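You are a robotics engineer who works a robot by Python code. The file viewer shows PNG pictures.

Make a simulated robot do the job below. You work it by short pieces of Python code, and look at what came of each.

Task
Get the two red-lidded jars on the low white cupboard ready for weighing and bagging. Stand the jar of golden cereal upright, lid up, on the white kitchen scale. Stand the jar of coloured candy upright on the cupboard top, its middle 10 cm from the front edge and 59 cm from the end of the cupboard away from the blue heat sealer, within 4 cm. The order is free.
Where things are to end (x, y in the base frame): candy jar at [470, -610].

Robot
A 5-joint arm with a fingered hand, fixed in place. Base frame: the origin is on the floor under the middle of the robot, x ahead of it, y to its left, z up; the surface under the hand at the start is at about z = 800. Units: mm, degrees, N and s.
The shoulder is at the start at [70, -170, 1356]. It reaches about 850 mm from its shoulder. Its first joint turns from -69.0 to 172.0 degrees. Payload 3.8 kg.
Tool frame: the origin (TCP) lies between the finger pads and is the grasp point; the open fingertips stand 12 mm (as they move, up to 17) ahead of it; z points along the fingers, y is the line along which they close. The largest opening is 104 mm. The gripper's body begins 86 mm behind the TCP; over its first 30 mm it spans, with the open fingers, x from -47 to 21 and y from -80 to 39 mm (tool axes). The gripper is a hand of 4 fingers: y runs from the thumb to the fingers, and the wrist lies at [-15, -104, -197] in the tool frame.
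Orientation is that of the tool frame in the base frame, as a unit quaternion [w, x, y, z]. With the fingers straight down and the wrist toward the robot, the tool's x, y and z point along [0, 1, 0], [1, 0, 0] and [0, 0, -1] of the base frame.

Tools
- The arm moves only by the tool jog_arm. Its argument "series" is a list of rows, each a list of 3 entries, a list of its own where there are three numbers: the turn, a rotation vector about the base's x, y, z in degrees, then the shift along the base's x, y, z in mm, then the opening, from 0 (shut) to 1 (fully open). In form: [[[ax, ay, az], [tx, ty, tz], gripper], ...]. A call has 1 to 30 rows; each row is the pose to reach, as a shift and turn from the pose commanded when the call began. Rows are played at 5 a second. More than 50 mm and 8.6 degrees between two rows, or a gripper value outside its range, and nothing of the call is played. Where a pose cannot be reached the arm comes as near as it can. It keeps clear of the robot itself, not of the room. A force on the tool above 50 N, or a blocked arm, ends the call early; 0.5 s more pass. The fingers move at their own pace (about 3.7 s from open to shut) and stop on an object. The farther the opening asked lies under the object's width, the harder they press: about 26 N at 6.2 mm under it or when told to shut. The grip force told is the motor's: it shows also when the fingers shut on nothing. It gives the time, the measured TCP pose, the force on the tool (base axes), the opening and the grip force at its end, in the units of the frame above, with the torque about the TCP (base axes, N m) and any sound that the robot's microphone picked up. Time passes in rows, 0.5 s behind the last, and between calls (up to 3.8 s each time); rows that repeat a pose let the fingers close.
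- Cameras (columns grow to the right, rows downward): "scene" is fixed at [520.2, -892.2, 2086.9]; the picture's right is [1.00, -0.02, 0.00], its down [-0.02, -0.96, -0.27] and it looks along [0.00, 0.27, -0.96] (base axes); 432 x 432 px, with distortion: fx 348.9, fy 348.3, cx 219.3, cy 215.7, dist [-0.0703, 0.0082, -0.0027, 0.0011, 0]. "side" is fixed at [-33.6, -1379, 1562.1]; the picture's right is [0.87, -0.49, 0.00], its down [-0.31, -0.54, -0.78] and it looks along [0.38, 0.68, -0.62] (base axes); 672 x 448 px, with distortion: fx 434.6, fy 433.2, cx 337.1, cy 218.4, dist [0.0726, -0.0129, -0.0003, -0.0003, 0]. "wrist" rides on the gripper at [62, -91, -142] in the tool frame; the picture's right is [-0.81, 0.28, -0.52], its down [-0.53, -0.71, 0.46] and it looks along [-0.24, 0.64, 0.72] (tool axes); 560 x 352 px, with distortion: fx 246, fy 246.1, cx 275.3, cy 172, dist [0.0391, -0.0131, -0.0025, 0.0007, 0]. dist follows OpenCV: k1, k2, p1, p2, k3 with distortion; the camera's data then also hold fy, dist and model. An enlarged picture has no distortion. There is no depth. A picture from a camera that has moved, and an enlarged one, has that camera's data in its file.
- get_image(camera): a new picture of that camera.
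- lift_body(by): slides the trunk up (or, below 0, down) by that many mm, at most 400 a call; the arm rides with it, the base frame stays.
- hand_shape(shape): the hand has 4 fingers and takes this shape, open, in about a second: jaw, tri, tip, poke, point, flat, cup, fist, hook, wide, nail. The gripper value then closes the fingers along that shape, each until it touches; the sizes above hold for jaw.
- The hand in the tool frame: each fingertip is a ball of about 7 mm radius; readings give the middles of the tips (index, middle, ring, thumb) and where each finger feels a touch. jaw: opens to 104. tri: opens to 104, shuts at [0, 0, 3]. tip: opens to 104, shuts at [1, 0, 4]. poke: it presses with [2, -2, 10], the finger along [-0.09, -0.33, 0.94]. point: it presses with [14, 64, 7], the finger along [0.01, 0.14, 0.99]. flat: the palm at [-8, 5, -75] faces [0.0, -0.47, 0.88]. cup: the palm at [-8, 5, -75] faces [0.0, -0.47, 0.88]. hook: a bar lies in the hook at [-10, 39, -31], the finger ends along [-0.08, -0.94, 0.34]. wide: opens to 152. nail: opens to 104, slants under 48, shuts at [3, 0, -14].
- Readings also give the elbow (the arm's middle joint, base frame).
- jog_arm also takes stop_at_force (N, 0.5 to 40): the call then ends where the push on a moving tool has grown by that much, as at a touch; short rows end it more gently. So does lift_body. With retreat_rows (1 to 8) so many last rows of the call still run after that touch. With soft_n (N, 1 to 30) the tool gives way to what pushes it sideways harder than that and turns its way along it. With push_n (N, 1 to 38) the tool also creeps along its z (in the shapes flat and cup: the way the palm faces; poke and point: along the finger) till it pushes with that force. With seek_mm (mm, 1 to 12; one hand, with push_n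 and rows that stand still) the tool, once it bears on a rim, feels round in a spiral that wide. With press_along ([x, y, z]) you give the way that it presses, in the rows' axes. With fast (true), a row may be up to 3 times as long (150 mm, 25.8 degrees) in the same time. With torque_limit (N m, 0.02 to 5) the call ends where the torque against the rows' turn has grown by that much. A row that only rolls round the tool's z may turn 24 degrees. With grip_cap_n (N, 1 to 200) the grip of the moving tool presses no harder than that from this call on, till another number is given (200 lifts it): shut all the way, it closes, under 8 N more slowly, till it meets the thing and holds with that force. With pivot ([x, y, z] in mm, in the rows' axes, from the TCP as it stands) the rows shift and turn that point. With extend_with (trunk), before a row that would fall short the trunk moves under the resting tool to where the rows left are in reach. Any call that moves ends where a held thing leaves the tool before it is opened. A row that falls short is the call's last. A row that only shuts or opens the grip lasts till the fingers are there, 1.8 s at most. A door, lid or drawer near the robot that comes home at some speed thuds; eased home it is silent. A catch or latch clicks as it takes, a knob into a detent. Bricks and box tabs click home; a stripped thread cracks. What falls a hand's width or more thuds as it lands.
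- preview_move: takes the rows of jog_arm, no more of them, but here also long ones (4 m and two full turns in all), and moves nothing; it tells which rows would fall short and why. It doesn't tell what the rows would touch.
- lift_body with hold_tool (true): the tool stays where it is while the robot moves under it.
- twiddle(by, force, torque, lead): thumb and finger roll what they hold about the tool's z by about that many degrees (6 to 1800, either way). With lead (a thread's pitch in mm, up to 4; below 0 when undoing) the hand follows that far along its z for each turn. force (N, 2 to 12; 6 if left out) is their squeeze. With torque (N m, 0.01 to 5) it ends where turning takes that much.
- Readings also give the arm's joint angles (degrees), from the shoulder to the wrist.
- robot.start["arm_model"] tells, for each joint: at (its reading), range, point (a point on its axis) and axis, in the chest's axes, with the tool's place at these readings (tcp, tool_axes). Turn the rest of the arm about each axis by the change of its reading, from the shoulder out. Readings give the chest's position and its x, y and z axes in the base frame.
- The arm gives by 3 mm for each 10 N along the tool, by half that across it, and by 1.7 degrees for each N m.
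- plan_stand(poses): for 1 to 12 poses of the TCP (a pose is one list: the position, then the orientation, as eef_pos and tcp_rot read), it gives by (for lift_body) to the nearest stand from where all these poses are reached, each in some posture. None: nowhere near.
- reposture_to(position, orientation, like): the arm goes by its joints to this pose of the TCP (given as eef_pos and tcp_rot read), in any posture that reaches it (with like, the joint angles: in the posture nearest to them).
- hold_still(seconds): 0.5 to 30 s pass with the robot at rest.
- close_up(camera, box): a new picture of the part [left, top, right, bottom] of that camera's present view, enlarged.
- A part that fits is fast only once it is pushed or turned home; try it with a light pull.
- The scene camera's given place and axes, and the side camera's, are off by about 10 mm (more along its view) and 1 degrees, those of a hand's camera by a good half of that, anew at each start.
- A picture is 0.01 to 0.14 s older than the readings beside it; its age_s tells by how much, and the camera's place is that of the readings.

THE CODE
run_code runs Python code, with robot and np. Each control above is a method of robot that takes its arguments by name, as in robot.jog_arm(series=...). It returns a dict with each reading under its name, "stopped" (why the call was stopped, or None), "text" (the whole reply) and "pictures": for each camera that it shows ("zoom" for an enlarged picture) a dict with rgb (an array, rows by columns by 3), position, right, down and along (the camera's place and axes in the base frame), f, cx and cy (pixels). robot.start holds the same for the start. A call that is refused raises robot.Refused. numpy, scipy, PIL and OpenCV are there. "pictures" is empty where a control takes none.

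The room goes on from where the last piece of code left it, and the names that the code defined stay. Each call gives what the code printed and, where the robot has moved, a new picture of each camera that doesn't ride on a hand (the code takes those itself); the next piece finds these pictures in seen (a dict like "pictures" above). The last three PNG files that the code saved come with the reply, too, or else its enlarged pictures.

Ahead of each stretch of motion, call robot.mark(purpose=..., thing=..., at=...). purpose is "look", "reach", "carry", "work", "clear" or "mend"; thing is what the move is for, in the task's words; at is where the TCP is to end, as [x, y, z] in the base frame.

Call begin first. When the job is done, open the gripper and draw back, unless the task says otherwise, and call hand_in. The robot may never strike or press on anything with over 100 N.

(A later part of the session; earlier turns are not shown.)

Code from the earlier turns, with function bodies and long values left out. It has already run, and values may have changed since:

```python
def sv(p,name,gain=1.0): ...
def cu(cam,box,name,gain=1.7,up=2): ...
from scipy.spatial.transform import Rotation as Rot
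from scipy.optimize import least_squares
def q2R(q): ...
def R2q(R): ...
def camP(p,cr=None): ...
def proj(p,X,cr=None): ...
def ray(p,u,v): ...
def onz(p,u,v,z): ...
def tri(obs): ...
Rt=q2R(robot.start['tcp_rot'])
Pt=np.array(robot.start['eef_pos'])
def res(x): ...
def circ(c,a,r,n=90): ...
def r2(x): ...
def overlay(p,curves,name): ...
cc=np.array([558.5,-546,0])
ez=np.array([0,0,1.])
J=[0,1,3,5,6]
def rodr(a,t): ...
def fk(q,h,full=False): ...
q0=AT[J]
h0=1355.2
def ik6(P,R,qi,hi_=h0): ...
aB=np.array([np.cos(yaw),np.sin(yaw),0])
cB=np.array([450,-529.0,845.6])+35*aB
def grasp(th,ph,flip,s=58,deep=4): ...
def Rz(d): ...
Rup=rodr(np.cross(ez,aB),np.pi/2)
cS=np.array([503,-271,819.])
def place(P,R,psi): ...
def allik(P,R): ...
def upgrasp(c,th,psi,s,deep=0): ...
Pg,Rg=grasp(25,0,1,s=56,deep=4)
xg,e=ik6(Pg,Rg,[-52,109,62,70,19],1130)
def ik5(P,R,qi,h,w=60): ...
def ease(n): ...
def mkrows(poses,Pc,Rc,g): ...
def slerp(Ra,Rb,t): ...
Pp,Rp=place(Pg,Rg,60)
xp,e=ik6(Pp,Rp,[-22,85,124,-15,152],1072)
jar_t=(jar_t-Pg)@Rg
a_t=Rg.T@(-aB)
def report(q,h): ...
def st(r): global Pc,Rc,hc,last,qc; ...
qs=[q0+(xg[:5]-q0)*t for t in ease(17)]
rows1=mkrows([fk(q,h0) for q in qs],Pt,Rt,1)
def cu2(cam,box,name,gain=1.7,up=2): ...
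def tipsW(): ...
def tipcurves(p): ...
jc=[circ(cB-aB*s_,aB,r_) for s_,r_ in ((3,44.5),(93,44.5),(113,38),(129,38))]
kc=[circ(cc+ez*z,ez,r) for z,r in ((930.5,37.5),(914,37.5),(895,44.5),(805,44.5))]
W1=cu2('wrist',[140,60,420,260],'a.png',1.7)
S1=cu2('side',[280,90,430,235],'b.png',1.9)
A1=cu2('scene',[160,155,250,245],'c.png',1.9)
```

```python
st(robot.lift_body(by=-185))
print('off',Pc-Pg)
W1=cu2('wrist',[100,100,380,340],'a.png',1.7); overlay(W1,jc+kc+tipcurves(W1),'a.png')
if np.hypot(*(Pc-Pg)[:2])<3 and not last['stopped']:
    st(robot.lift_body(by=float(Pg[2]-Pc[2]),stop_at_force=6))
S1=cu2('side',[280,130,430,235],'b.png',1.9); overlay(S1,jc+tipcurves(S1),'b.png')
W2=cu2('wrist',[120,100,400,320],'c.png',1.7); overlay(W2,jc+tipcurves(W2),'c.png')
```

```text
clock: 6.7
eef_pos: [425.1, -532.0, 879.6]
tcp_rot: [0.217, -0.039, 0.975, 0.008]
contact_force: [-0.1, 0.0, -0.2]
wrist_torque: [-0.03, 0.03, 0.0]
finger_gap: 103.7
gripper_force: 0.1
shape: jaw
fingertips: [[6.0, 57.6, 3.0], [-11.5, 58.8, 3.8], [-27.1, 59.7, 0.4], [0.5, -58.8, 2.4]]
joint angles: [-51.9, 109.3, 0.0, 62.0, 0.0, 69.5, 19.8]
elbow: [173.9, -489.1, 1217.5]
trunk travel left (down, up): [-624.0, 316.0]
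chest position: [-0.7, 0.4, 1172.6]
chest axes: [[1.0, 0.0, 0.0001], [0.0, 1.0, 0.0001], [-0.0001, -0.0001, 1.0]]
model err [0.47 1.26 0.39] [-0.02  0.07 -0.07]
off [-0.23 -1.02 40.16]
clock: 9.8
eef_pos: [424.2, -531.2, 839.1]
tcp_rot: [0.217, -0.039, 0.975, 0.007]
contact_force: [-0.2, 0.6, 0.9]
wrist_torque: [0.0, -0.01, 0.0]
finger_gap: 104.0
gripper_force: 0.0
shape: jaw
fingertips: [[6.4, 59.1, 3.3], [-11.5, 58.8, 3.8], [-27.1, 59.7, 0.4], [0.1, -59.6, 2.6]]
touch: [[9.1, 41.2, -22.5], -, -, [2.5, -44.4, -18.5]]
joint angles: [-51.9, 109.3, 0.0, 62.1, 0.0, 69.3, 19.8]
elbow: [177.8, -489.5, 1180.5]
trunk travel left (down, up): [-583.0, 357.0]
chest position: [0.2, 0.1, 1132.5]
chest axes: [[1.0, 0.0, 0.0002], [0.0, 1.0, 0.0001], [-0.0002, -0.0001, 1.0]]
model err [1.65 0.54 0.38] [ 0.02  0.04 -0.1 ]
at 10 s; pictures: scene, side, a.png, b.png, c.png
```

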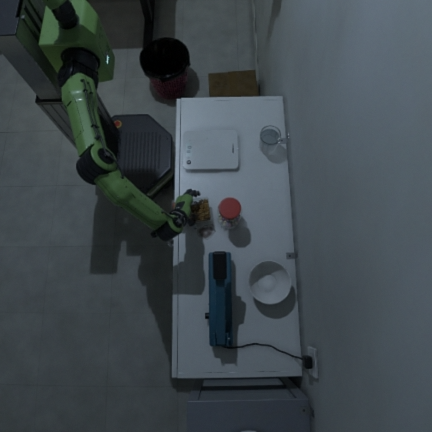

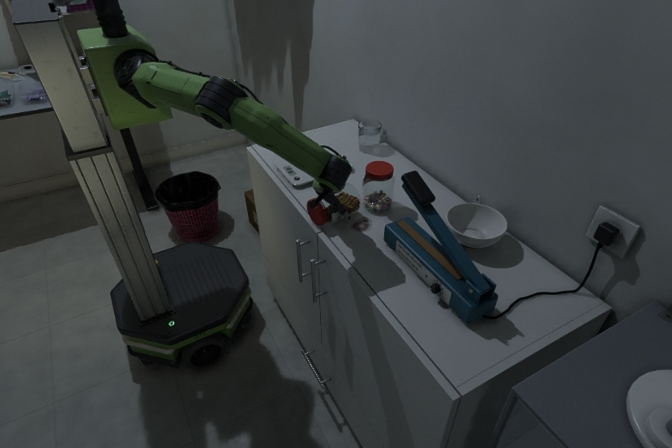

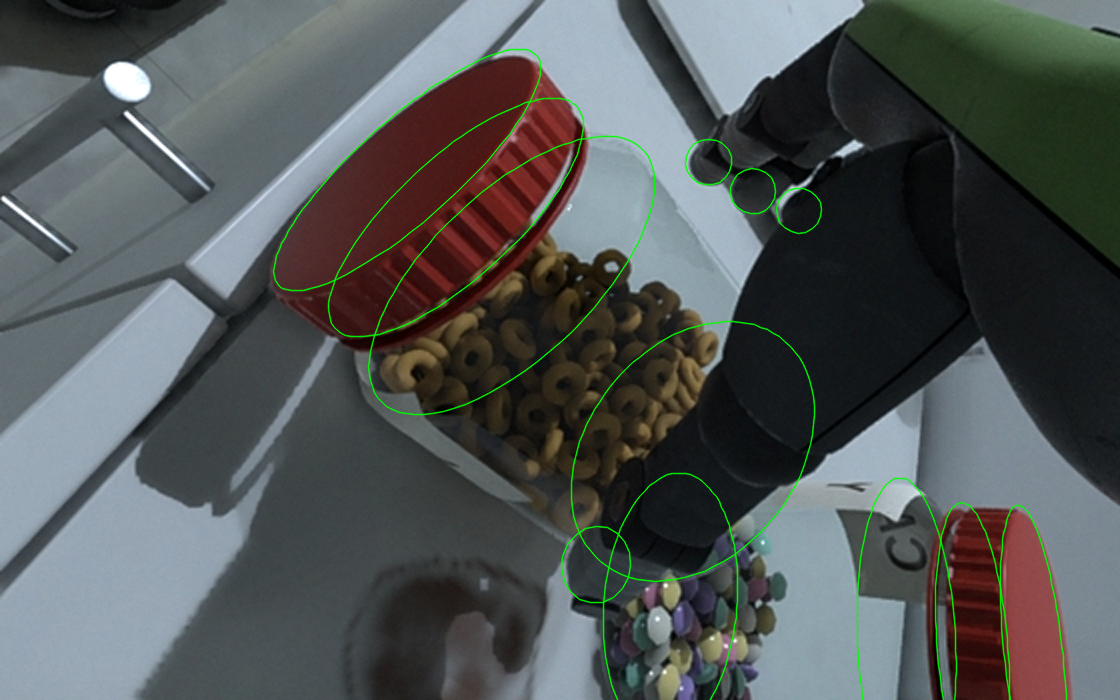

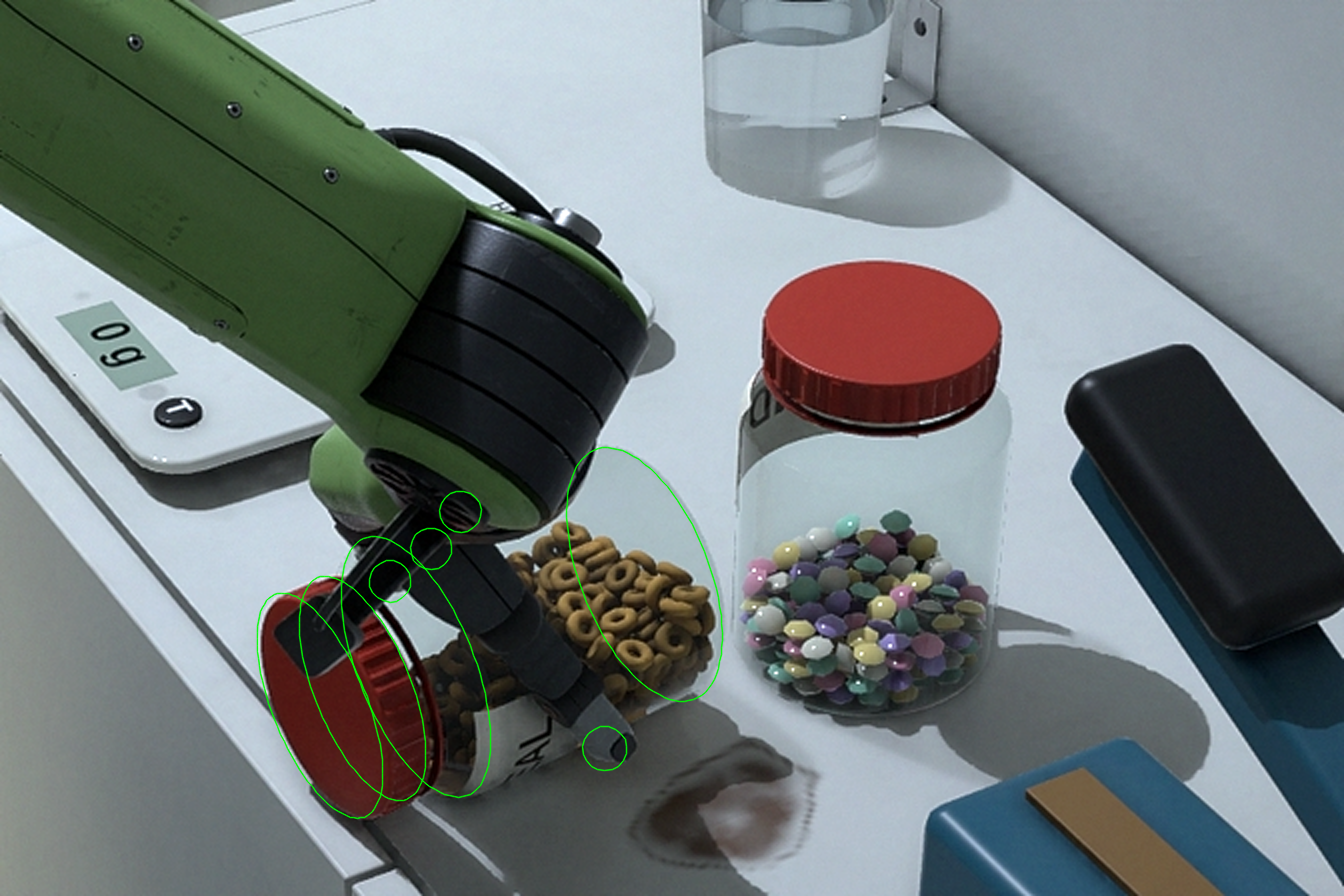

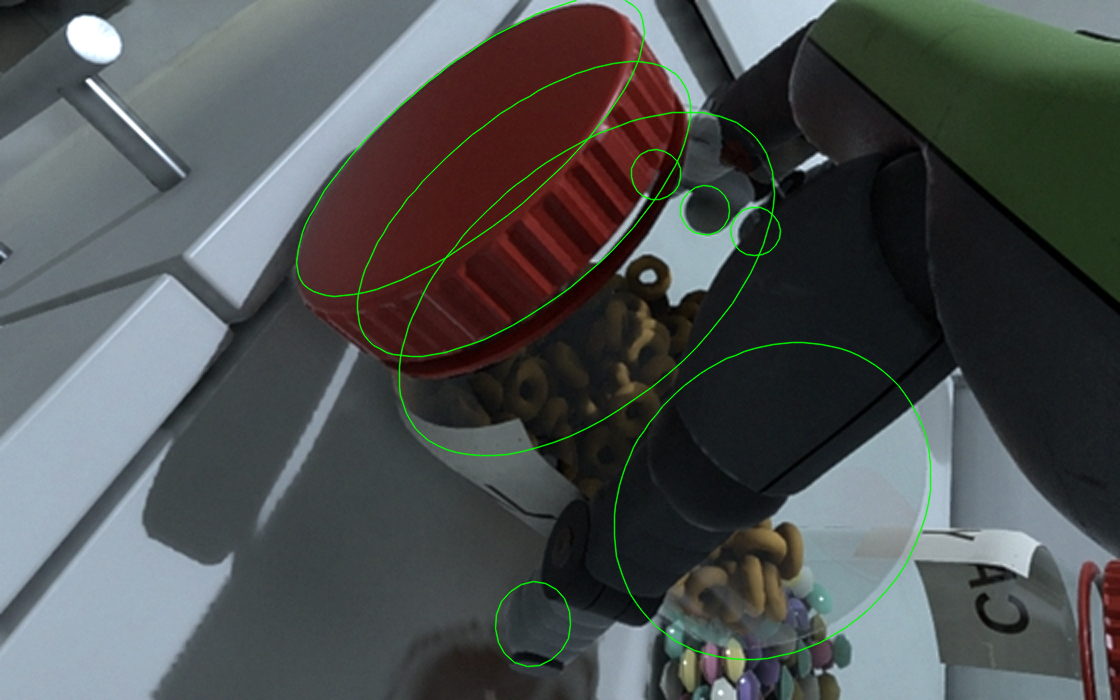

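```python
Z=[0,0,0]
st(robot.jog_arm(series=[[Z,Z,0.0]]))
W2=cu2('wrist',[120,100,400,320],'c.png',1.7); overlay(W2,jc+tipcurves(W2),'c.png')
A1=cu2('scene',[160,175,240,255],'a.png',2.2); overlay(A1,jc+tipcurves(A1),'a.png')
```

```text
clock: 11.6
eef_pos: [425.8, -531.8, 839.3]
tcp_rot: [0.217, -0.039, 0.975, 0.006]
contact_force: [0.3, 0.1, 2.1]
mean force: [-0.15, 0.14, 0.79]
wrist_torque: [-0.03, 0.02, 0.03]
finger_gap: 89.1
gripper_force: 26.1
shape: jaw
fingertips: [[5.0, 49.9, 4.8], [-11.4, 47.8, 4.0], [-27.8, 48.0, 0.4], [-0.6, -51.2, 3.1]]
touch: [[8.0, 43.2, -22.2], [-10.9, 42.8, 4.1], [-27.8, 42.6, 1.2], [1.7, -43.6, -17.7]]
joint angles: [-52.0, 109.4, 0.0, 62.0, 0.0, 69.3, 19.7]
elbow: [177.8, -489.5, 1180.5]
joints allow a turn about the tool's z of: [10.0, 0.0]
trunk travel left (down, up): [-583.0, 357.0]
chest position: [0.3, 0.0, 1132.5]
chest axes: [[1.0, 0.0, 0.0001], [0.0, 1.0, 0.0001], [-0.0001, -0.0001, 1.0]]
model err [0.26 0.61 0.16] [-0.03  0.05  0.01]
at 12 s; pictures: scene, side, c.png, a.png
```

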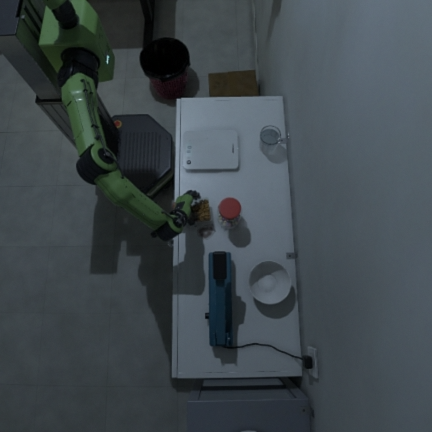

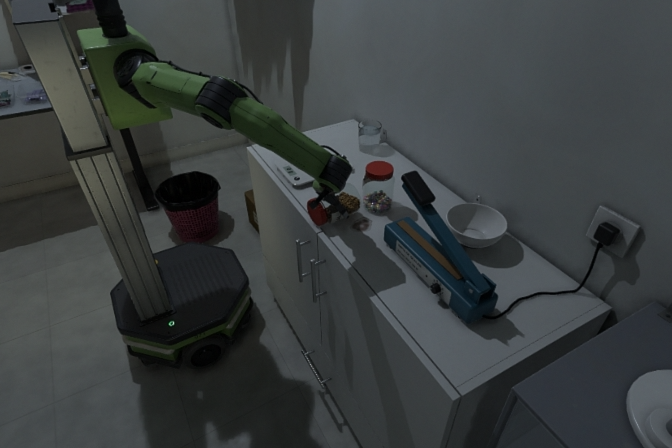

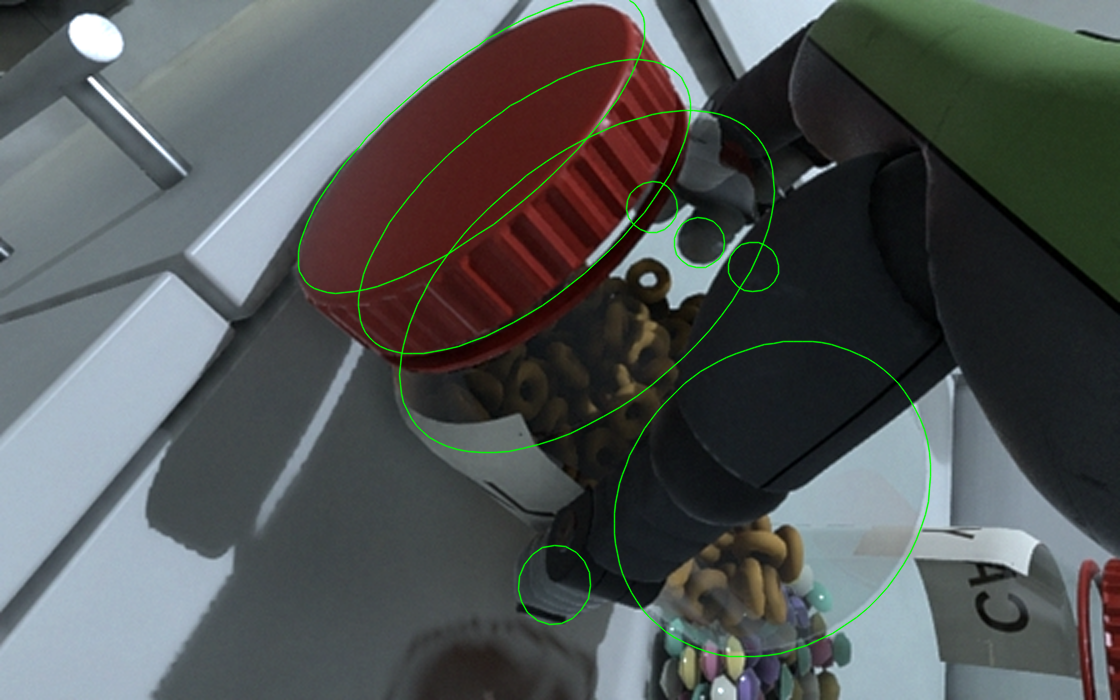

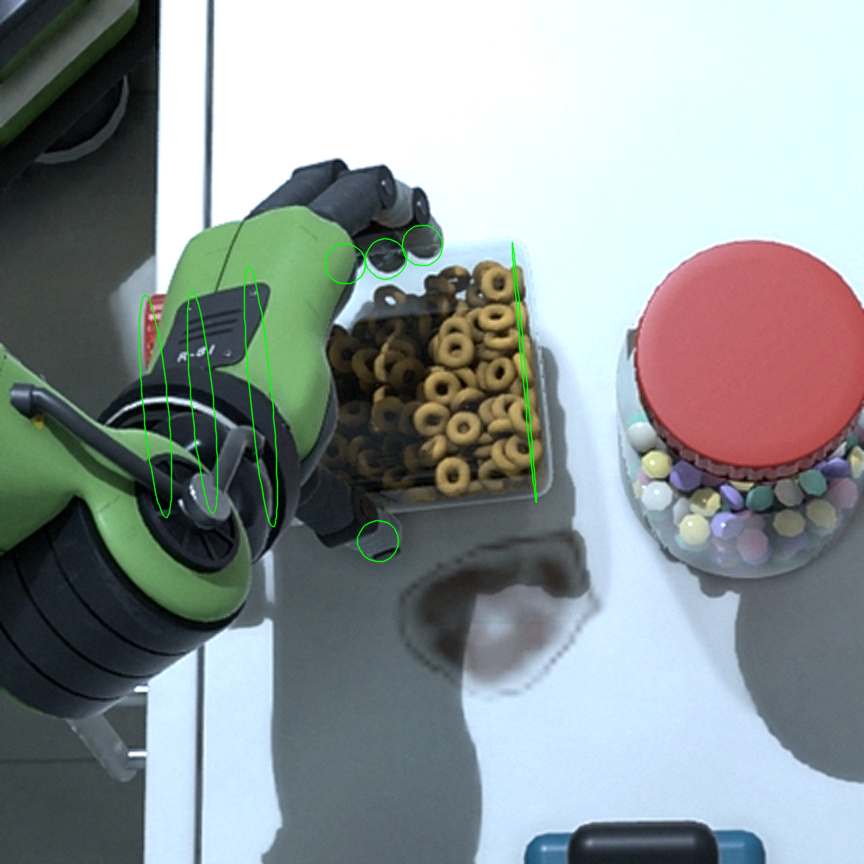

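```python
Pg2,Rg2=Pc.copy(),Rc.copy()
jc_t=[(c-Pg2)@Rg2 for c in jc]
Pp,Rp=place(Pg2,Rg2,60)
robot.mark(purpose='carry',thing='jar of golden cereal',at=Pp.round().tolist())
st(robot.lift_body(by=50))
def held(): return [Pc+c@Rc.T for c in jc_t]
W3=cu2('wrist',[120,100,400,320],'c.png',1.7); overlay(W3,held()+tipcurves(W3),'c.png')
S1=cu2('side',[280,130,430,235],'b.png',1.9); overlay(S1,held(),'b.png')
```

```text
clock: 12.9
eef_pos: [426.0, -532.3, 889.4]
tcp_rot: [0.216, -0.037, 0.976, 0.008]
contact_force: [0.0, -0.3, -0.7]
wrist_torque: [0.01, 0.0, 0.01]
finger_gap: 89.2
gripper_force: 26.1
shape: jaw
fingertips: [[5.6, 52.2, 4.4], [-10.8, 47.3, 3.7], [-27.8, 47.1, 0.1], [-1.4, -53.0, 3.5]]
touch: [[8.2, 42.2, -22.0], [-12.4, 41.8, 4.4], [-28.0, 41.9, 0.3], [1.5, -44.9, -17.6]]
joint angles: [-51.9, 109.3, 0.0, 61.8, 0.0, 69.6, 19.7]
elbow: [177.1, -489.5, 1226.3]
trunk travel left (down, up): [-633.0, 307.0]
chest position: [0.7, 0.4, 1180.9]
chest axes: [[1.0, 0.0, -0.0002], [0.0, 1.0, 0.0007], [0.0002, -0.0007, 1.0]]
model err [-0.28  0.46 -0.59] [-0.17 -0.17  0.17]
at 13 s; pictures: scene, side, c.png, b.png
```

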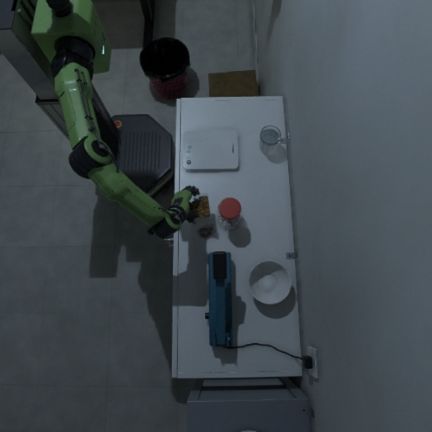

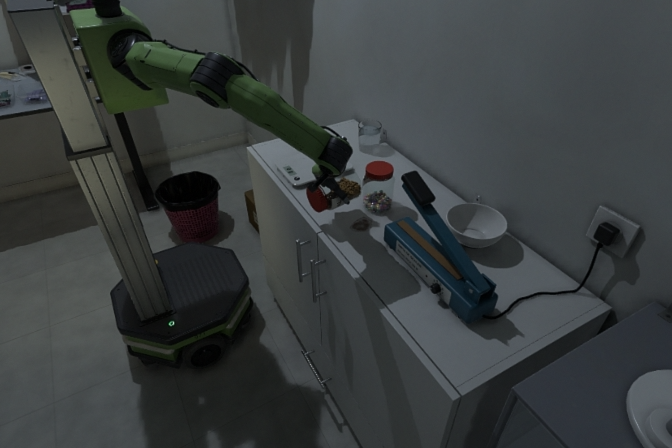

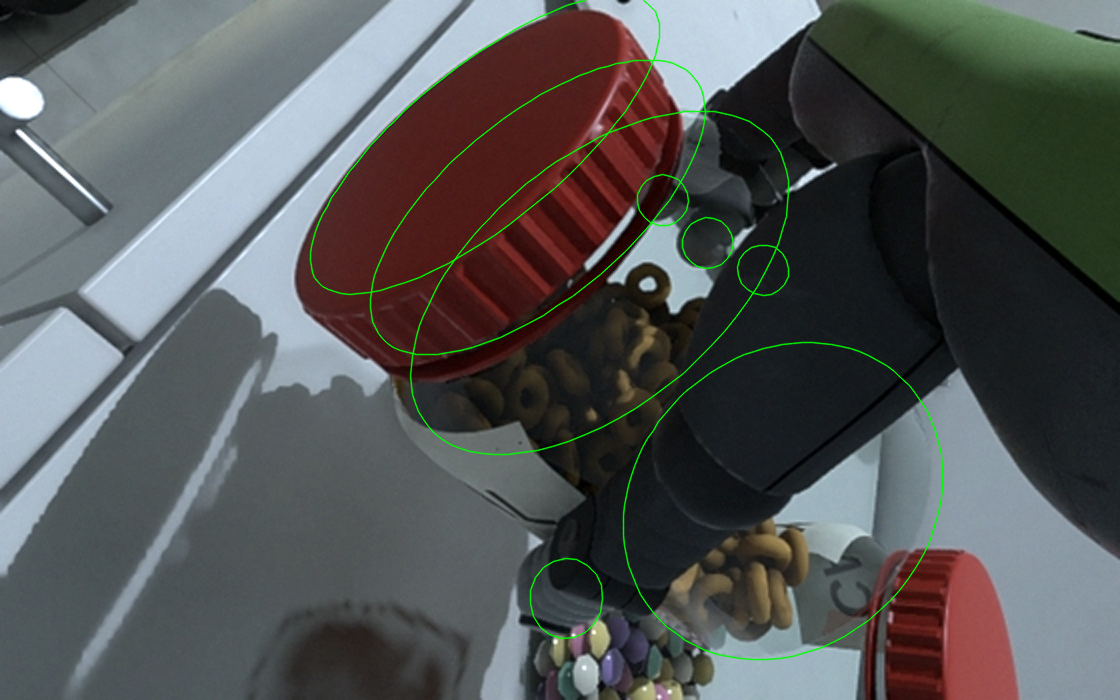

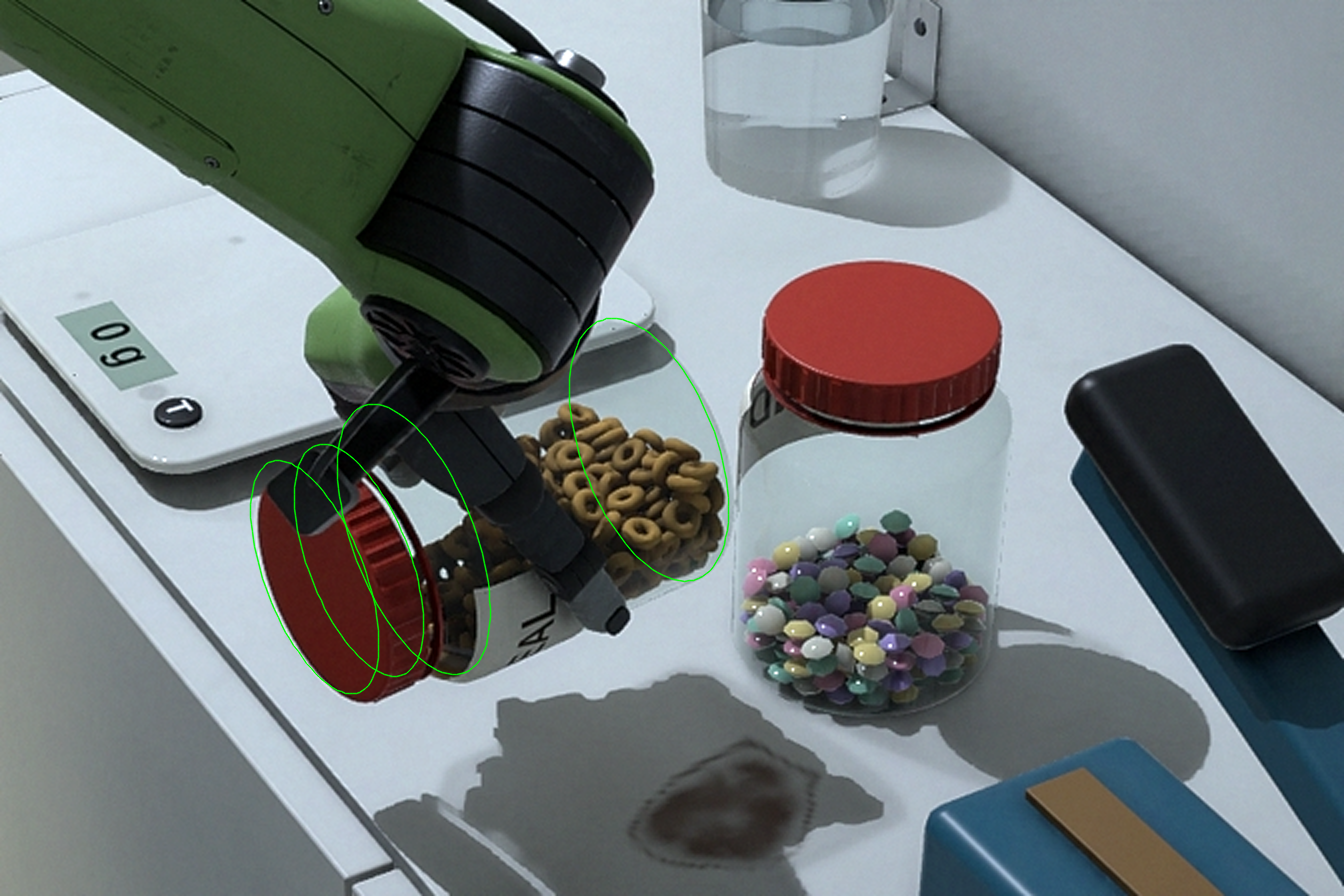

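```python
W4=cu2('wrist',[120,100,400,320],'c.png',1.7)
def redc(p):
    a=p['rgb'].astype(int); m=(a[...,0]>1.8*a[...,1])&(a[...,0]>1.8*a[...,2])&(a[...,0]>35); m[420:]=0; m[:,700:]=0
    v,u=np.nonzero(m); return u.mean(),v.mean(),m.sum()
print(redc(W2),redc(W3),redc(W4))
xp,e=ik6(Pp,Rp,[-22,85,124,-15,152],1072); print(xp,e)
def plan(qa,qb,h,Pfun,n=12,wq=1.5):
    ts=np.linspace(0,1,n+1)[1:-1]
    def Q(c,t): c=c.reshape(2,5); return qa+(qb-qa)*t+c[0]*np.sin(np.pi*t)+c[1]*np.sin(2*np.pi*t)
    def r(c): return np.r_[np.concatenate([fk(Q(c,t),h)[0]-Pfun(t) for t in ts]),wq*np.sqrt(n)*c[:5],2*wq*np.sqrt(n)*c[5:]]
    c=least_squares(r,np.zeros(10)).x
    return lambda t:Q(c,t)
xa,e=ik6(Pc,Rc,qc,hc); print(xa,e)
Ph=fk(xp[:5],xa[5])[0]
Q=plan(xa[:5],xp[:5],xa[5],lambda t:Pc+(Ph-Pc)*t+np.array([-15,0,0])*np.sin(np.pi*t))
for t in np.linspace(0,1,13): report(Q(t),xa[5])
rows2=mkrows([fk(Q(t),xa[5]) for t in ease(24)],Pc,Rc,0)
print(robot.preview_move(series=rows2)['text'])
```

```text
(np.float64(504.04560317499937), np.float64(187.11561790180465), np.int64(80126)) (np.float64(491.72740738999073), np.float64(196.84161954362165), np.int64(85061)) (np.float64(492.0614410505951), np.float64(197.1063258486252), np.int64(85285))
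[ -22.72   85.3   123.99  -14.63  152.11 1072.53] 2.350334613747232e-13
[ -51.77  109.37   61.54   69.98   20.11 1179.57] 8.208757765309151e-13
[-52. 109.  62.  70.  20.] [ 426. -532.  889.] axis [-1.   -0.08  0.  ] minz 851.0 candy 26.0 elbow [ 177. -489. 1226.] wrist [ 364. -642. 1075.]
[-48. 108.  66.  66.  32.] [ 432. -511.  892.] axis [-0.99  0.08  0.07] minz 850.0 candy 21.0 elbow [ 167. -492. 1227.] wrist [ 365. -626. 1071.]
[-45. 106.  71.  61.  43.] [ 439. -488.  896.] axis [-0.97  0.22  0.15] minz 849.0 candy 19.0 elbow [ 158. -495. 1227.] wrist [ 366. -610. 1069.]
[-41. 105.  76.  56.  54.] [ 447. -464.  901.] axis [-0.91  0.33  0.24] minz 850.0 candy 21.0 elbow [ 149. -498. 1225.] wrist [ 367. -592. 1067.]
[-38. 103.  81.  51.  65.] [ 455. -439.  908.] axis [-0.84  0.43  0.34] minz 851.0 candy 28.0 elbow [ 141. -500. 1222.] wrist [ 368. -572. 1065.]
[-35. 101.  86.  44.  76.] [ 464. -415.  915.] axis [-0.74  0.5   0.45] minz 853.0 candy 39.0 elbow [ 132. -502. 1217.] wrist [ 367. -551. 1063.]
[-33.  99.  91.  37.  87.] [ 473. -390.  922.] axis [-0.63  0.54  0.56] minz 856.0 candy 55.0 elbow [ 125. -504. 1210.] wrist [ 366. -529. 1061.]
[-30.  97.  96.  30.  98.] [ 482. -366.  929.] axis [-0.51  0.54  0.67] minz 860.0 candy 73.0 elbow [ 118. -506. 1202.] wrist [ 364. -506. 1058.]
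[-28.  95. 101.  22. 109.] [ 490. -343.  938.] axis [-0.38  0.51  0.77] minz 867.0 candy 94.0 elbow [ 111. -507. 1192.] wrist [ 359. -481. 1055.]
[-27.  93. 107.  13. 120.] [ 497. -320.  947.] axis [-0.26  0.44  0.86] minz 875.0 candy 116.0 elbow [ 104. -508. 1181.] wrist [ 353. -455. 1053.]
[-25.  90. 112.   4. 131.] [ 502. -299.  958.] axis [-0.15  0.32  0.93] minz 888.0 candy 141.0 elbow [  98. -509. 1169.] wrist [ 345. -428. 1052.]
[-24.  88. 118.  -5. 141.] [ 505. -281.  971.] axis [-0.06  0.17  0.98] minz 904.0 candy 166.0 elbow [  92. -508. 1156.] wrist [ 335. -401. 1053.]
[-23.  85. 124. -15. 152.] [ 505. -265.  985.] axis [0. 0. 1.] minz 926.0 candy 192.0 elbow [  87. -508. 1143.] wrist [ 323. -374. 1056.]
rows 24 max step [17.9  7.9]
every row is in reach
fingertips at the last pose, as now bent (base frame): [[554.0, -284.0, 988.0], [545.0, -289.0, 973.0], [540.0, -298.0, 960.0], [460.0, -236.0, 982.0]]
at 13 s; pictures: scene, side, c.png
```

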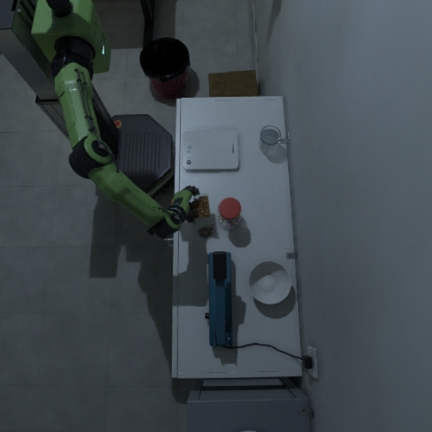

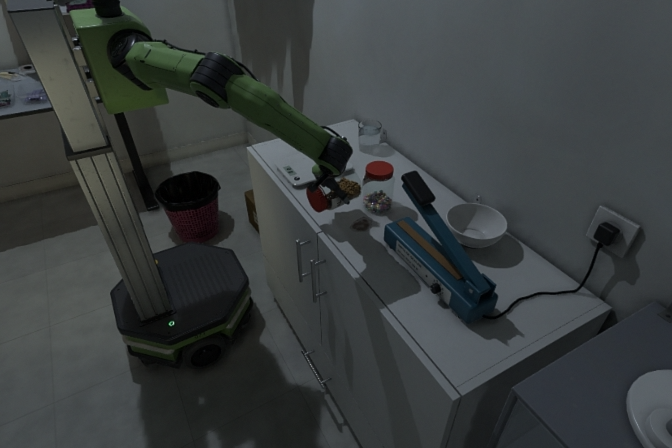

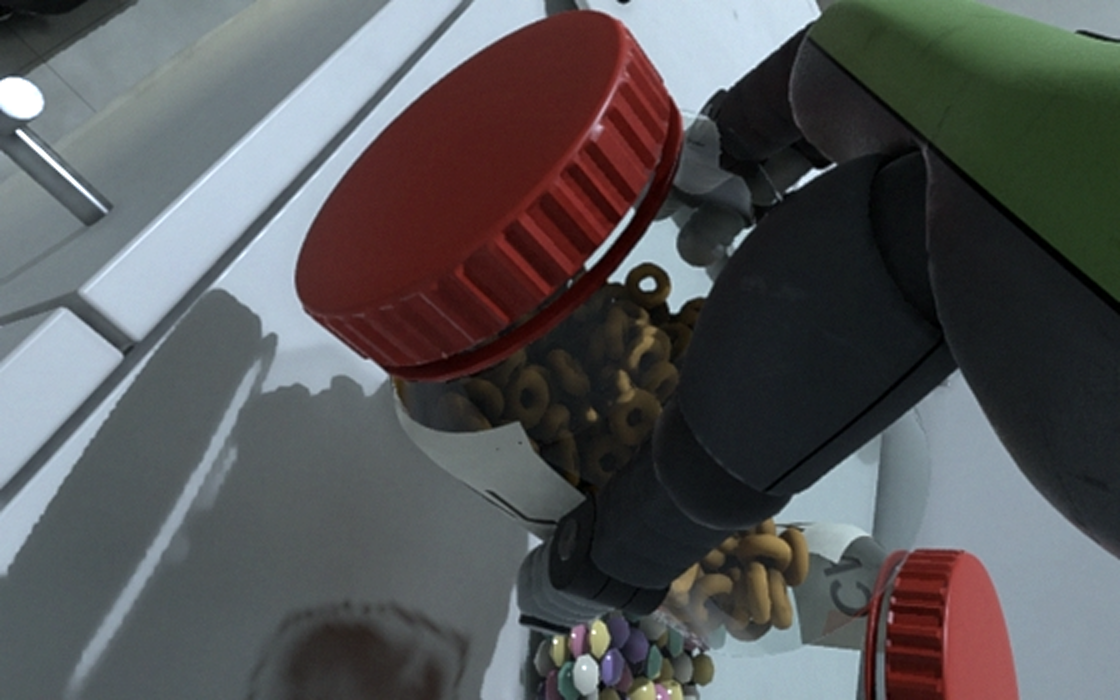

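```python
Rtilt=rodr(np.cross(ez,aB),np.radians(1.2))
M=Rz(60-180-4.6)@Rup@Rtilt
Pp,Rp=cS+M@(Pg2-cB),M@Rg2
xp,e=ik6(Pp,Rp,[-22,85,124,-15,152],1072); print(xp,e)
Ph=fk(xp[:5],xa[5])[0]
Q=plan(xa[:5],xp[:5],xa[5],lambda t:Pc+(Ph-Pc)*t+np.array([-35,0,12])*np.sin(np.pi*t))
for t in np.linspace(0,1,9): report(Q(t),xa[5])
rows2=mkrows([fk(Q(t),xa[5]) for t in ease(24)],Pc,Rc,0)
pv=robot.preview_move(series=rows2)['text']; print(pv)
if pv.startswith('every row'):
    st(robot.jog_arm(series=rows2))
    print('off',Pc-Pp,np.degrees(Rot.from_matrix(Rc@Rp.T).as_rotvec()))
    cb=cS+(Pc-Pp); up=[circ(cb+ez*s_,ez,r_) for s_,r_ in ((3,44.5),(93,44.5),(113,38),(129,38))]
    W5=cu2('wrist',[120,100,400,320],'c.png',1.7); print(redc(W5))
    S1=cu2('side',[262,68,382,188],'b.png',1.9); overlay(S1,up,'b.png')
    A1=cu2('scene',[170,90,260,180],'a.png',1.7); overlay(A1,up,'a.png')
```

```text
[ -22.6    83.13  123.28  -13.47  150.83 1076.31] 2.2291445398695247e-13
[-52. 109.  62.  70.  20.] [ 426. -532.  889.] axis [-1.   -0.08  0.  ] minz 851.0 candy 26.0 elbow [ 177. -489. 1226.] wrist [ 364. -642. 1075.]
[-46. 107.  68.  65.  37.] [ 430. -499.  896.] axis [-0.98  0.14  0.12] minz 851.0 candy 24.0 elbow [ 161. -494. 1226.] wrist [ 363. -622. 1070.]
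[-41. 104.  75.  60.  54.] [ 438. -462.  905.] axis [-0.92  0.3   0.26] minz 852.0 candy 29.0 elbow [ 147. -498. 1222.] wrist [ 364. -598. 1066.]
[-36. 101.  82.  53.  71.] [ 448. -424.  915.] axis [-0.8   0.41  0.43] minz 855.0 candy 42.0 elbow [ 134. -502. 1216.] wrist [ 364. -570. 1063.]
[-33.  99.  89.  43.  88.] [ 461. -387.  926.] axis [-0.65  0.48  0.59] minz 859.0 candy 64.0 elbow [ 122. -505. 1206.] wrist [ 364. -538. 1058.]
[-29.  95.  97.  31. 104.] [ 476. -350.  936.] axis [-0.47  0.47  0.74] minz 866.0 candy 91.0 elbow [ 111. -507. 1193.] wrist [ 360. -502. 1053.]
[-27.  92. 105.  18. 120.] [ 490. -316.  948.] axis [-0.28  0.39  0.88] minz 877.0 candy 123.0 elbow [ 101. -509. 1175.] wrist [ 352. -462. 1048.]
[-24.  88. 114.   2. 135.] [ 500. -288.  963.] axis [-0.12  0.22  0.97] minz 895.0 candy 157.0 elbow [  91. -508. 1154.] wrist [ 339. -419. 1045.]
[-23.  83. 123. -13. 151.] [ 505. -266.  982.] axis [-0.01 -0.02  1.  ] minz 921.0 candy 192.0 elbow [  82. -506. 1131.] wrist [ 322. -376. 1048.]
rows 24 max step [18.2  7.8]
every row is in reach
fingertips at the last pose, as now bent (base frame): [[553.0, -285.0, 985.0], [545.0, -289.0, 969.0], [540.0, -299.0, 956.0], [459.0, -237.0, 979.0]]
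clock: 15.8
eef_pos: [464.0, -376.7, 928.7]
tcp_rot: [-0.037, 0.44, 0.864, 0.243]
contact_force: [0.3, 0.4, -1.6]
wrist_torque: [-0.01, 0.01, 0.0]
finger_gap: 89.2
gripper_force: 26.1
shape: jaw
fingertips: [[4.7, 52.3, 5.2], [-10.8, 47.3, 3.7], [-27.8, 47.1, 0.1], [0.0, -51.9, 3.0]]
touch: [[8.3, 41.9, -21.0], [-10.8, 41.6, 3.8], [-28.4, 43.3, 0.6], [1.6, -43.9, -17.8]]
joint angles: [-31.8, 97.8, 0.0, 91.4, 0.0, 40.3, 90.9]
elbow: [120.8, -505.5, 1201.5]
out of reach, approached as far as the arm can: row 13 (row 13: the arm can't take that pose from this posture; short by 10.0 mm and 4.0 degrees)
joints allow a turn about the tool's z of: [0.0, 0.0]
trunk travel left (down, up): [-633.0, 307.0]
chest position: [0.5, 0.9, 1180.9]
chest axes: [[1.0, 0.0, -0.0001], [0.0, 1.0, 0.0002], [0.0001, -0.0002, 1.0]]
model err [ 0.18  0.55 -0.2 ] [-0.05  0.05  0.04]
off [ -40.79 -110.5    50.23] [-48.9  -23.33  48.04]
(np.float64(491.2702948388254), np.float64(190.55714371150052), np.int64(83605))
at 16 s; pictures: scene, side, c.png, b.png, a.png
```

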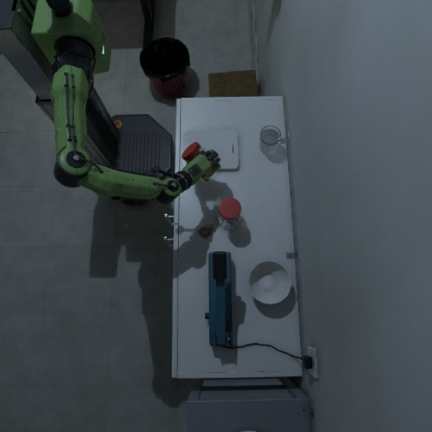

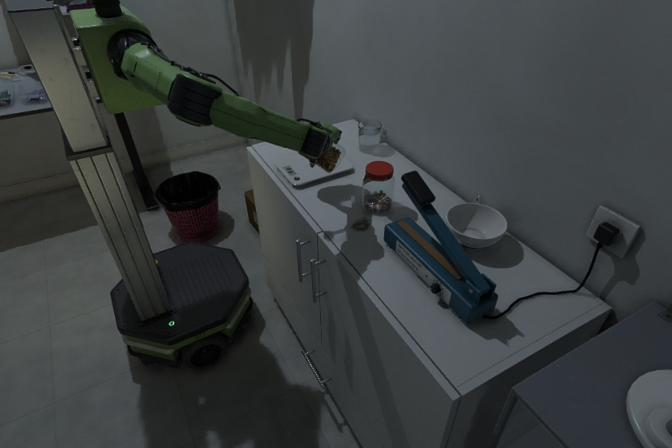

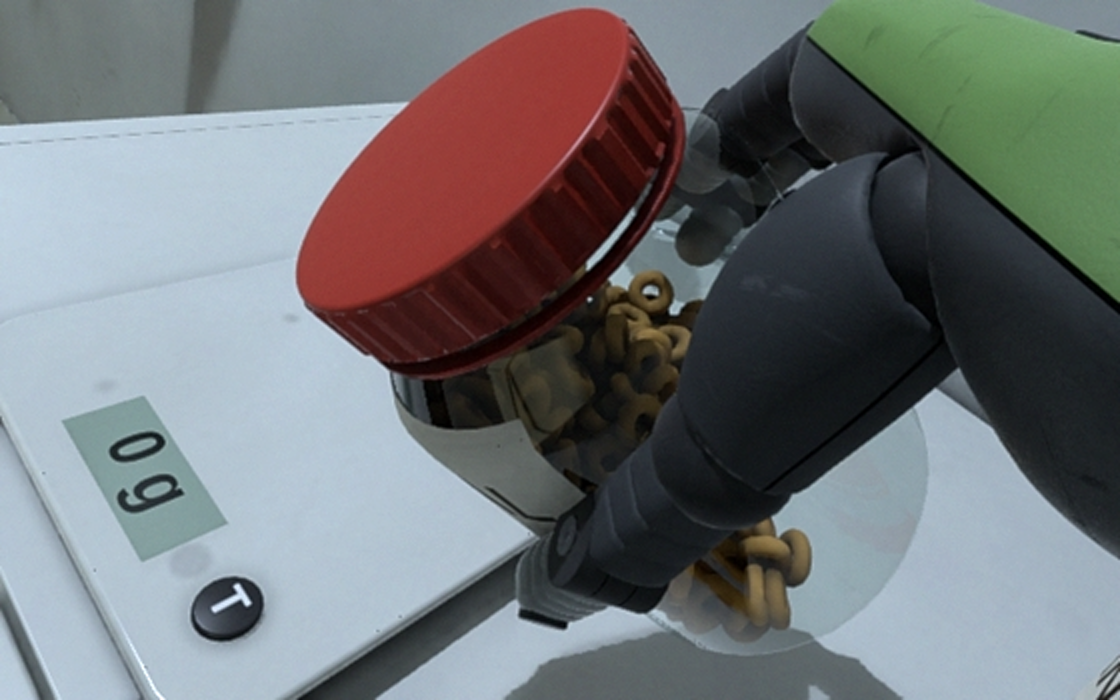

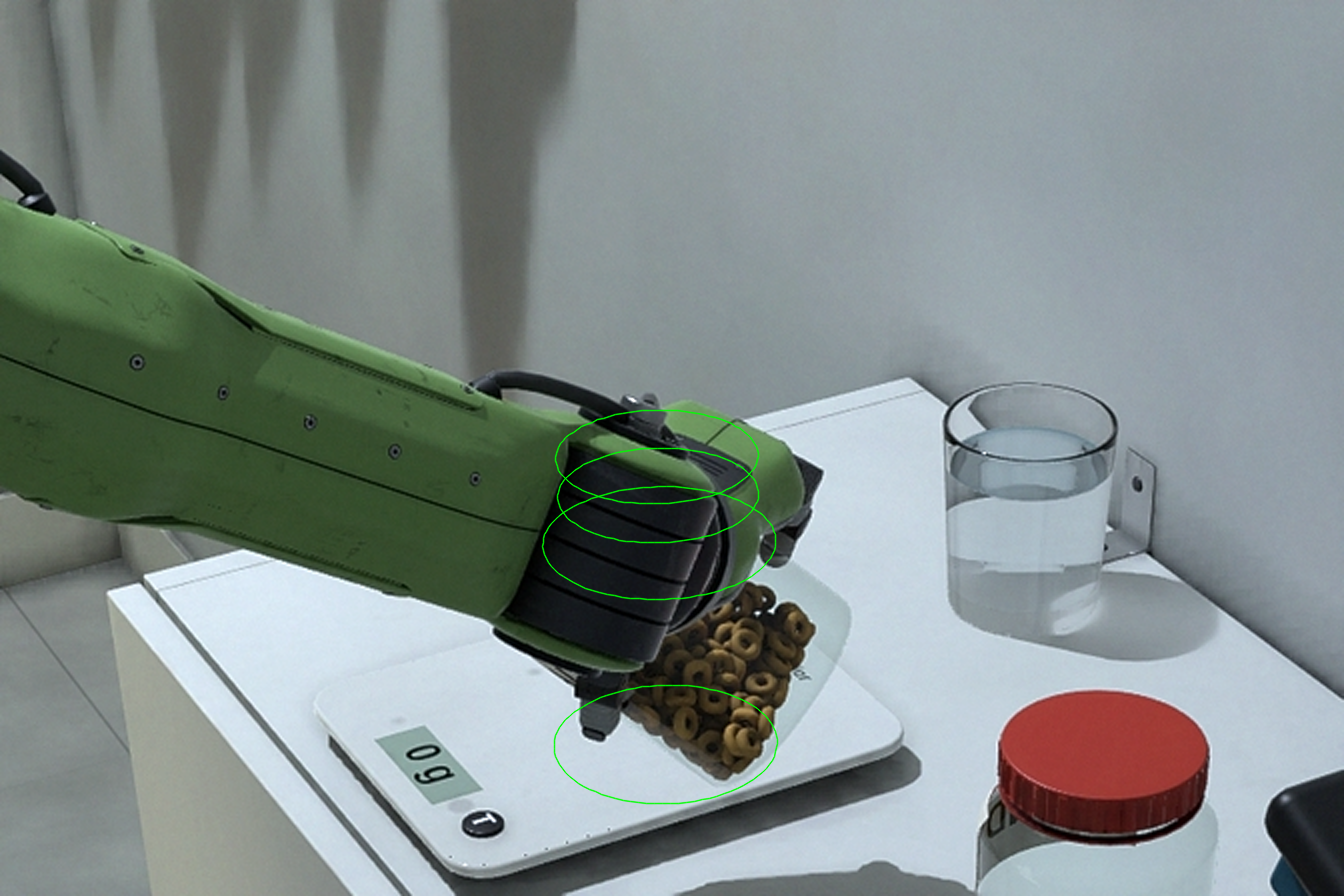

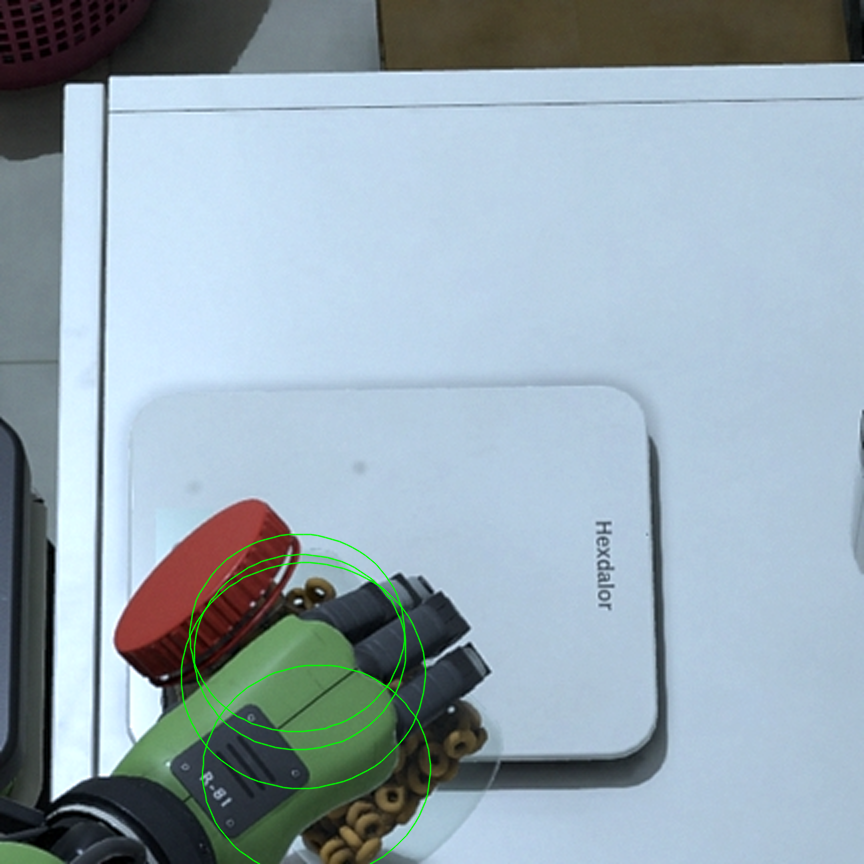

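```python
def jac(q,h):
    p,R=fk(q,h); Jm=np.zeros((6,6))
    for i in range(5):
        d=np.zeros(5); d[i]=.01; p2,R2=fk(q+d,h); Jm[:,i]=np.r_[(p2-p)/1000,.3*Rot.from_matrix(R2@R.T).as_rotvec()]/np.radians(.01)
    Jm[2,5]=1; return Jm
for i,t in enumerate(ease(24)):
    Jm=jac(Q(t),hc); print(i+1,Q(t).round(1),round(np.linalg.det(Jm)*1000,3),np.linalg.svd(Jm)[1][-1].round(3),np.linalg.svd(Jm[:,:5])[1][-1].round(3))
print(qc)
```

```text
1 [-51.  109.   62.5  69.4  22.6] 1.87 0.086 0.163
2 [-49.9 108.5  63.7  68.5  25.9] 1.874 0.088 0.164
3 [-48.6 107.9  65.3  67.5  30. ] 1.876 0.089 0.164
4 [-47.1 107.1  67.1  66.2  34.8] 1.874 0.091 0.164
5 [-45.4 106.3  69.2  64.7  40.2] 1.869 0.092 0.164
6 [-43.6 105.4  71.6  62.9  46.1] 1.859 0.094 0.164
7 [-41.7 104.4  74.1  60.7  52.5] 1.844 0.096 0.164
8 [-39.8 103.3  76.8  58.1  59.2] 1.826 0.098 0.163
9 [-37.8 102.2  79.7  55.1  66.1] 1.803 0.099 0.161
10 [-36.  101.   82.7  51.6  73.2] 1.777 0.101 0.159
11 [-34.2  99.8  85.9  47.6  80.4] 1.745 0.102 0.157
12 [-32.5  98.5  89.2  43.2  87.6] 1.708 0.104 0.154
13 [-31.   97.1  92.6  38.2  94.7] 1.662 0.105 0.151
14 [-29.6  95.7  96.1  32.9 101.7] 1.605 0.105 0.147
15 [-28.4  94.2  99.6  27.4 108.5] 1.536 0.104 0.143
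16 [-27.3  92.7 103.1  21.6 115.1] 1.453 0.102 0.139
17 [-26.4  91.2 106.5  15.9 121.3] 1.359 0.099 0.135
18 [-25.5  89.7 109.7  10.3 127.2] 1.256 0.093 0.132
19 [-24.8  88.2 112.8   5.  132.6] 1.15 0.087 0.13
20 [-24.2  86.9 115.6   0.1 137.5] 1.046 0.08 0.127
21 [-23.7  85.7 118.1  -4.3 141.9] 0.948 0.074 0.126
22 [-23.2  84.6 120.2  -8.1 145.6] 0.863 0.068 0.122
23 [-22.9  83.8 122.  -11.2 148.6] 0.792 0.063 0.117
24 [-22.6  83.1 123.3 -13.5 150.8] 0.74 0.059 0.113
[-31.8  97.8  91.4  40.3  90.9]
at 16 s; pictures: none, as the robot has not moved
```

```python
print(robot.preview_move(series=[[Z,Z,0]])['text']); print(tipsW().round(1))
Rtilt=rodr(np.cross(ez,aB),np.radians(0.9))
M=Rz(60-180-4.6)@Rup@Rtilt
Pp,Rp=cS+M@(Pg2-cB),M@Rg2
xp,e=ik6(Pp,Rp,[-22,85,124,-15,152],1072); print(xp,e)
xa,e=ik6(Pc,Rc,qc,hc); print(xa,e)
Q=lambda t: xa[:5]+(xp[:5]-xa[:5])*t
for t in np.linspace(0,1,9): report(Q(t),xa[5])
rows3=mkrows([fk(Q(t),xa[5]) for t in ease(14)],Pc,Rc,0)
print(robot.preview_move(series=rows3)['text'])
```

```text
every row is in reach
fingertips at the last pose, as now bent (base frame): [[500.0, -346.0, 945.0], [505.0, -361.0, 940.0], [515.0, -375.0, 939.0], [421.0, -402.0, 906.0]]
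[[ 502.6 -345.   945.7]
 [ 507.9 -359.6  940.8]
 [ 517.6 -374.   939.1]
 [ 424.1 -401.   906. ]]
[ -22.63   83.67  123.46  -13.77  151.15 1075.36] 1.6749476372281215e-13
[ -31.8    97.68   91.3    40.39   90.83 1181.43] 2.978539216265203e-13
[-32.  98.  91.  40.  91.] [ 464. -377.  929.] axis [-0.62  0.48  0.62] minz 861.0 candy 71.0 elbow [ 119. -506. 1205.] wrist [ 362. -529. 1058.]
[-31.  96.  95.  34.  98.] [ 471. -360.  929.] axis [-0.52  0.49  0.7 ] minz 859.0 candy 83.0 elbow [ 114. -507. 1197.] wrist [ 359. -510. 1052.]
[-30.  94.  99.  27. 106.] [ 478. -344.  931.] axis [-0.42  0.48  0.77] minz 860.0 candy 96.0 elbow [ 108. -508. 1189.] wrist [ 355. -491. 1047.]
[-28.  92. 103.  20. 113.] [ 484. -328.  936.] axis [-0.33  0.45  0.83] minz 864.0 candy 111.0 elbow [ 103. -508. 1180.] wrist [ 351. -472. 1045.]
[-27.  91. 107.  13. 121.] [ 490. -313.  942.] axis [-0.24  0.39  0.89] minz 871.0 candy 126.0 elbow [  98. -509. 1172.] wrist [ 347. -452. 1043.]
[-26.  89. 111.   7. 129.] [ 495. -299.  951.] axis [-0.16  0.31  0.94] minz 881.0 candy 142.0 elbow [  94. -509. 1163.] wrist [ 342. -433. 1043.]
[-25.  87. 115.  -0. 136.] [ 500. -287.  961.] axis [-0.09  0.22  0.97] minz 893.0 candy 158.0 elbow [  90. -508. 1154.] wrist [ 336. -414. 1045.]
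[-24.  85. 119.  -7. 144.] [ 503. -276.  972.] axis [-0.04  0.11  0.99] minz 908.0 candy 175.0 elbow [  86. -508. 1145.] wrist [ 329. -394. 1048.]
[-23.  84. 123. -14. 151.] [ 505. -266.  985.] axis [-0.01 -0.01  1.  ] minz 924.0 candy 192.0 elbow [  83. -507. 1136.] wrist [ 322. -376. 1052.]
rows 14 max step [13.1  6.9]
would fall short: row 5, 6, 11, 13 (row 5: the arm can't take that pose from this posture; short by 6.0 mm and 3.0 degrees; no clear posture reaches the last pose from here; it does with the tool turned by [-7.0, 9.0, 10.0] degrees about the base axes; with extend_with the robot looks for a place from which the rows are in reach)
fingertips at the last pose, as now bent (base frame): [[551.0, -287.0, 986.0], [543.0, -291.0, 972.0], [538.0, -300.0, 958.0], [459.0, -239.0, 983.0]]
at 16 s; pictures: scene, side
```

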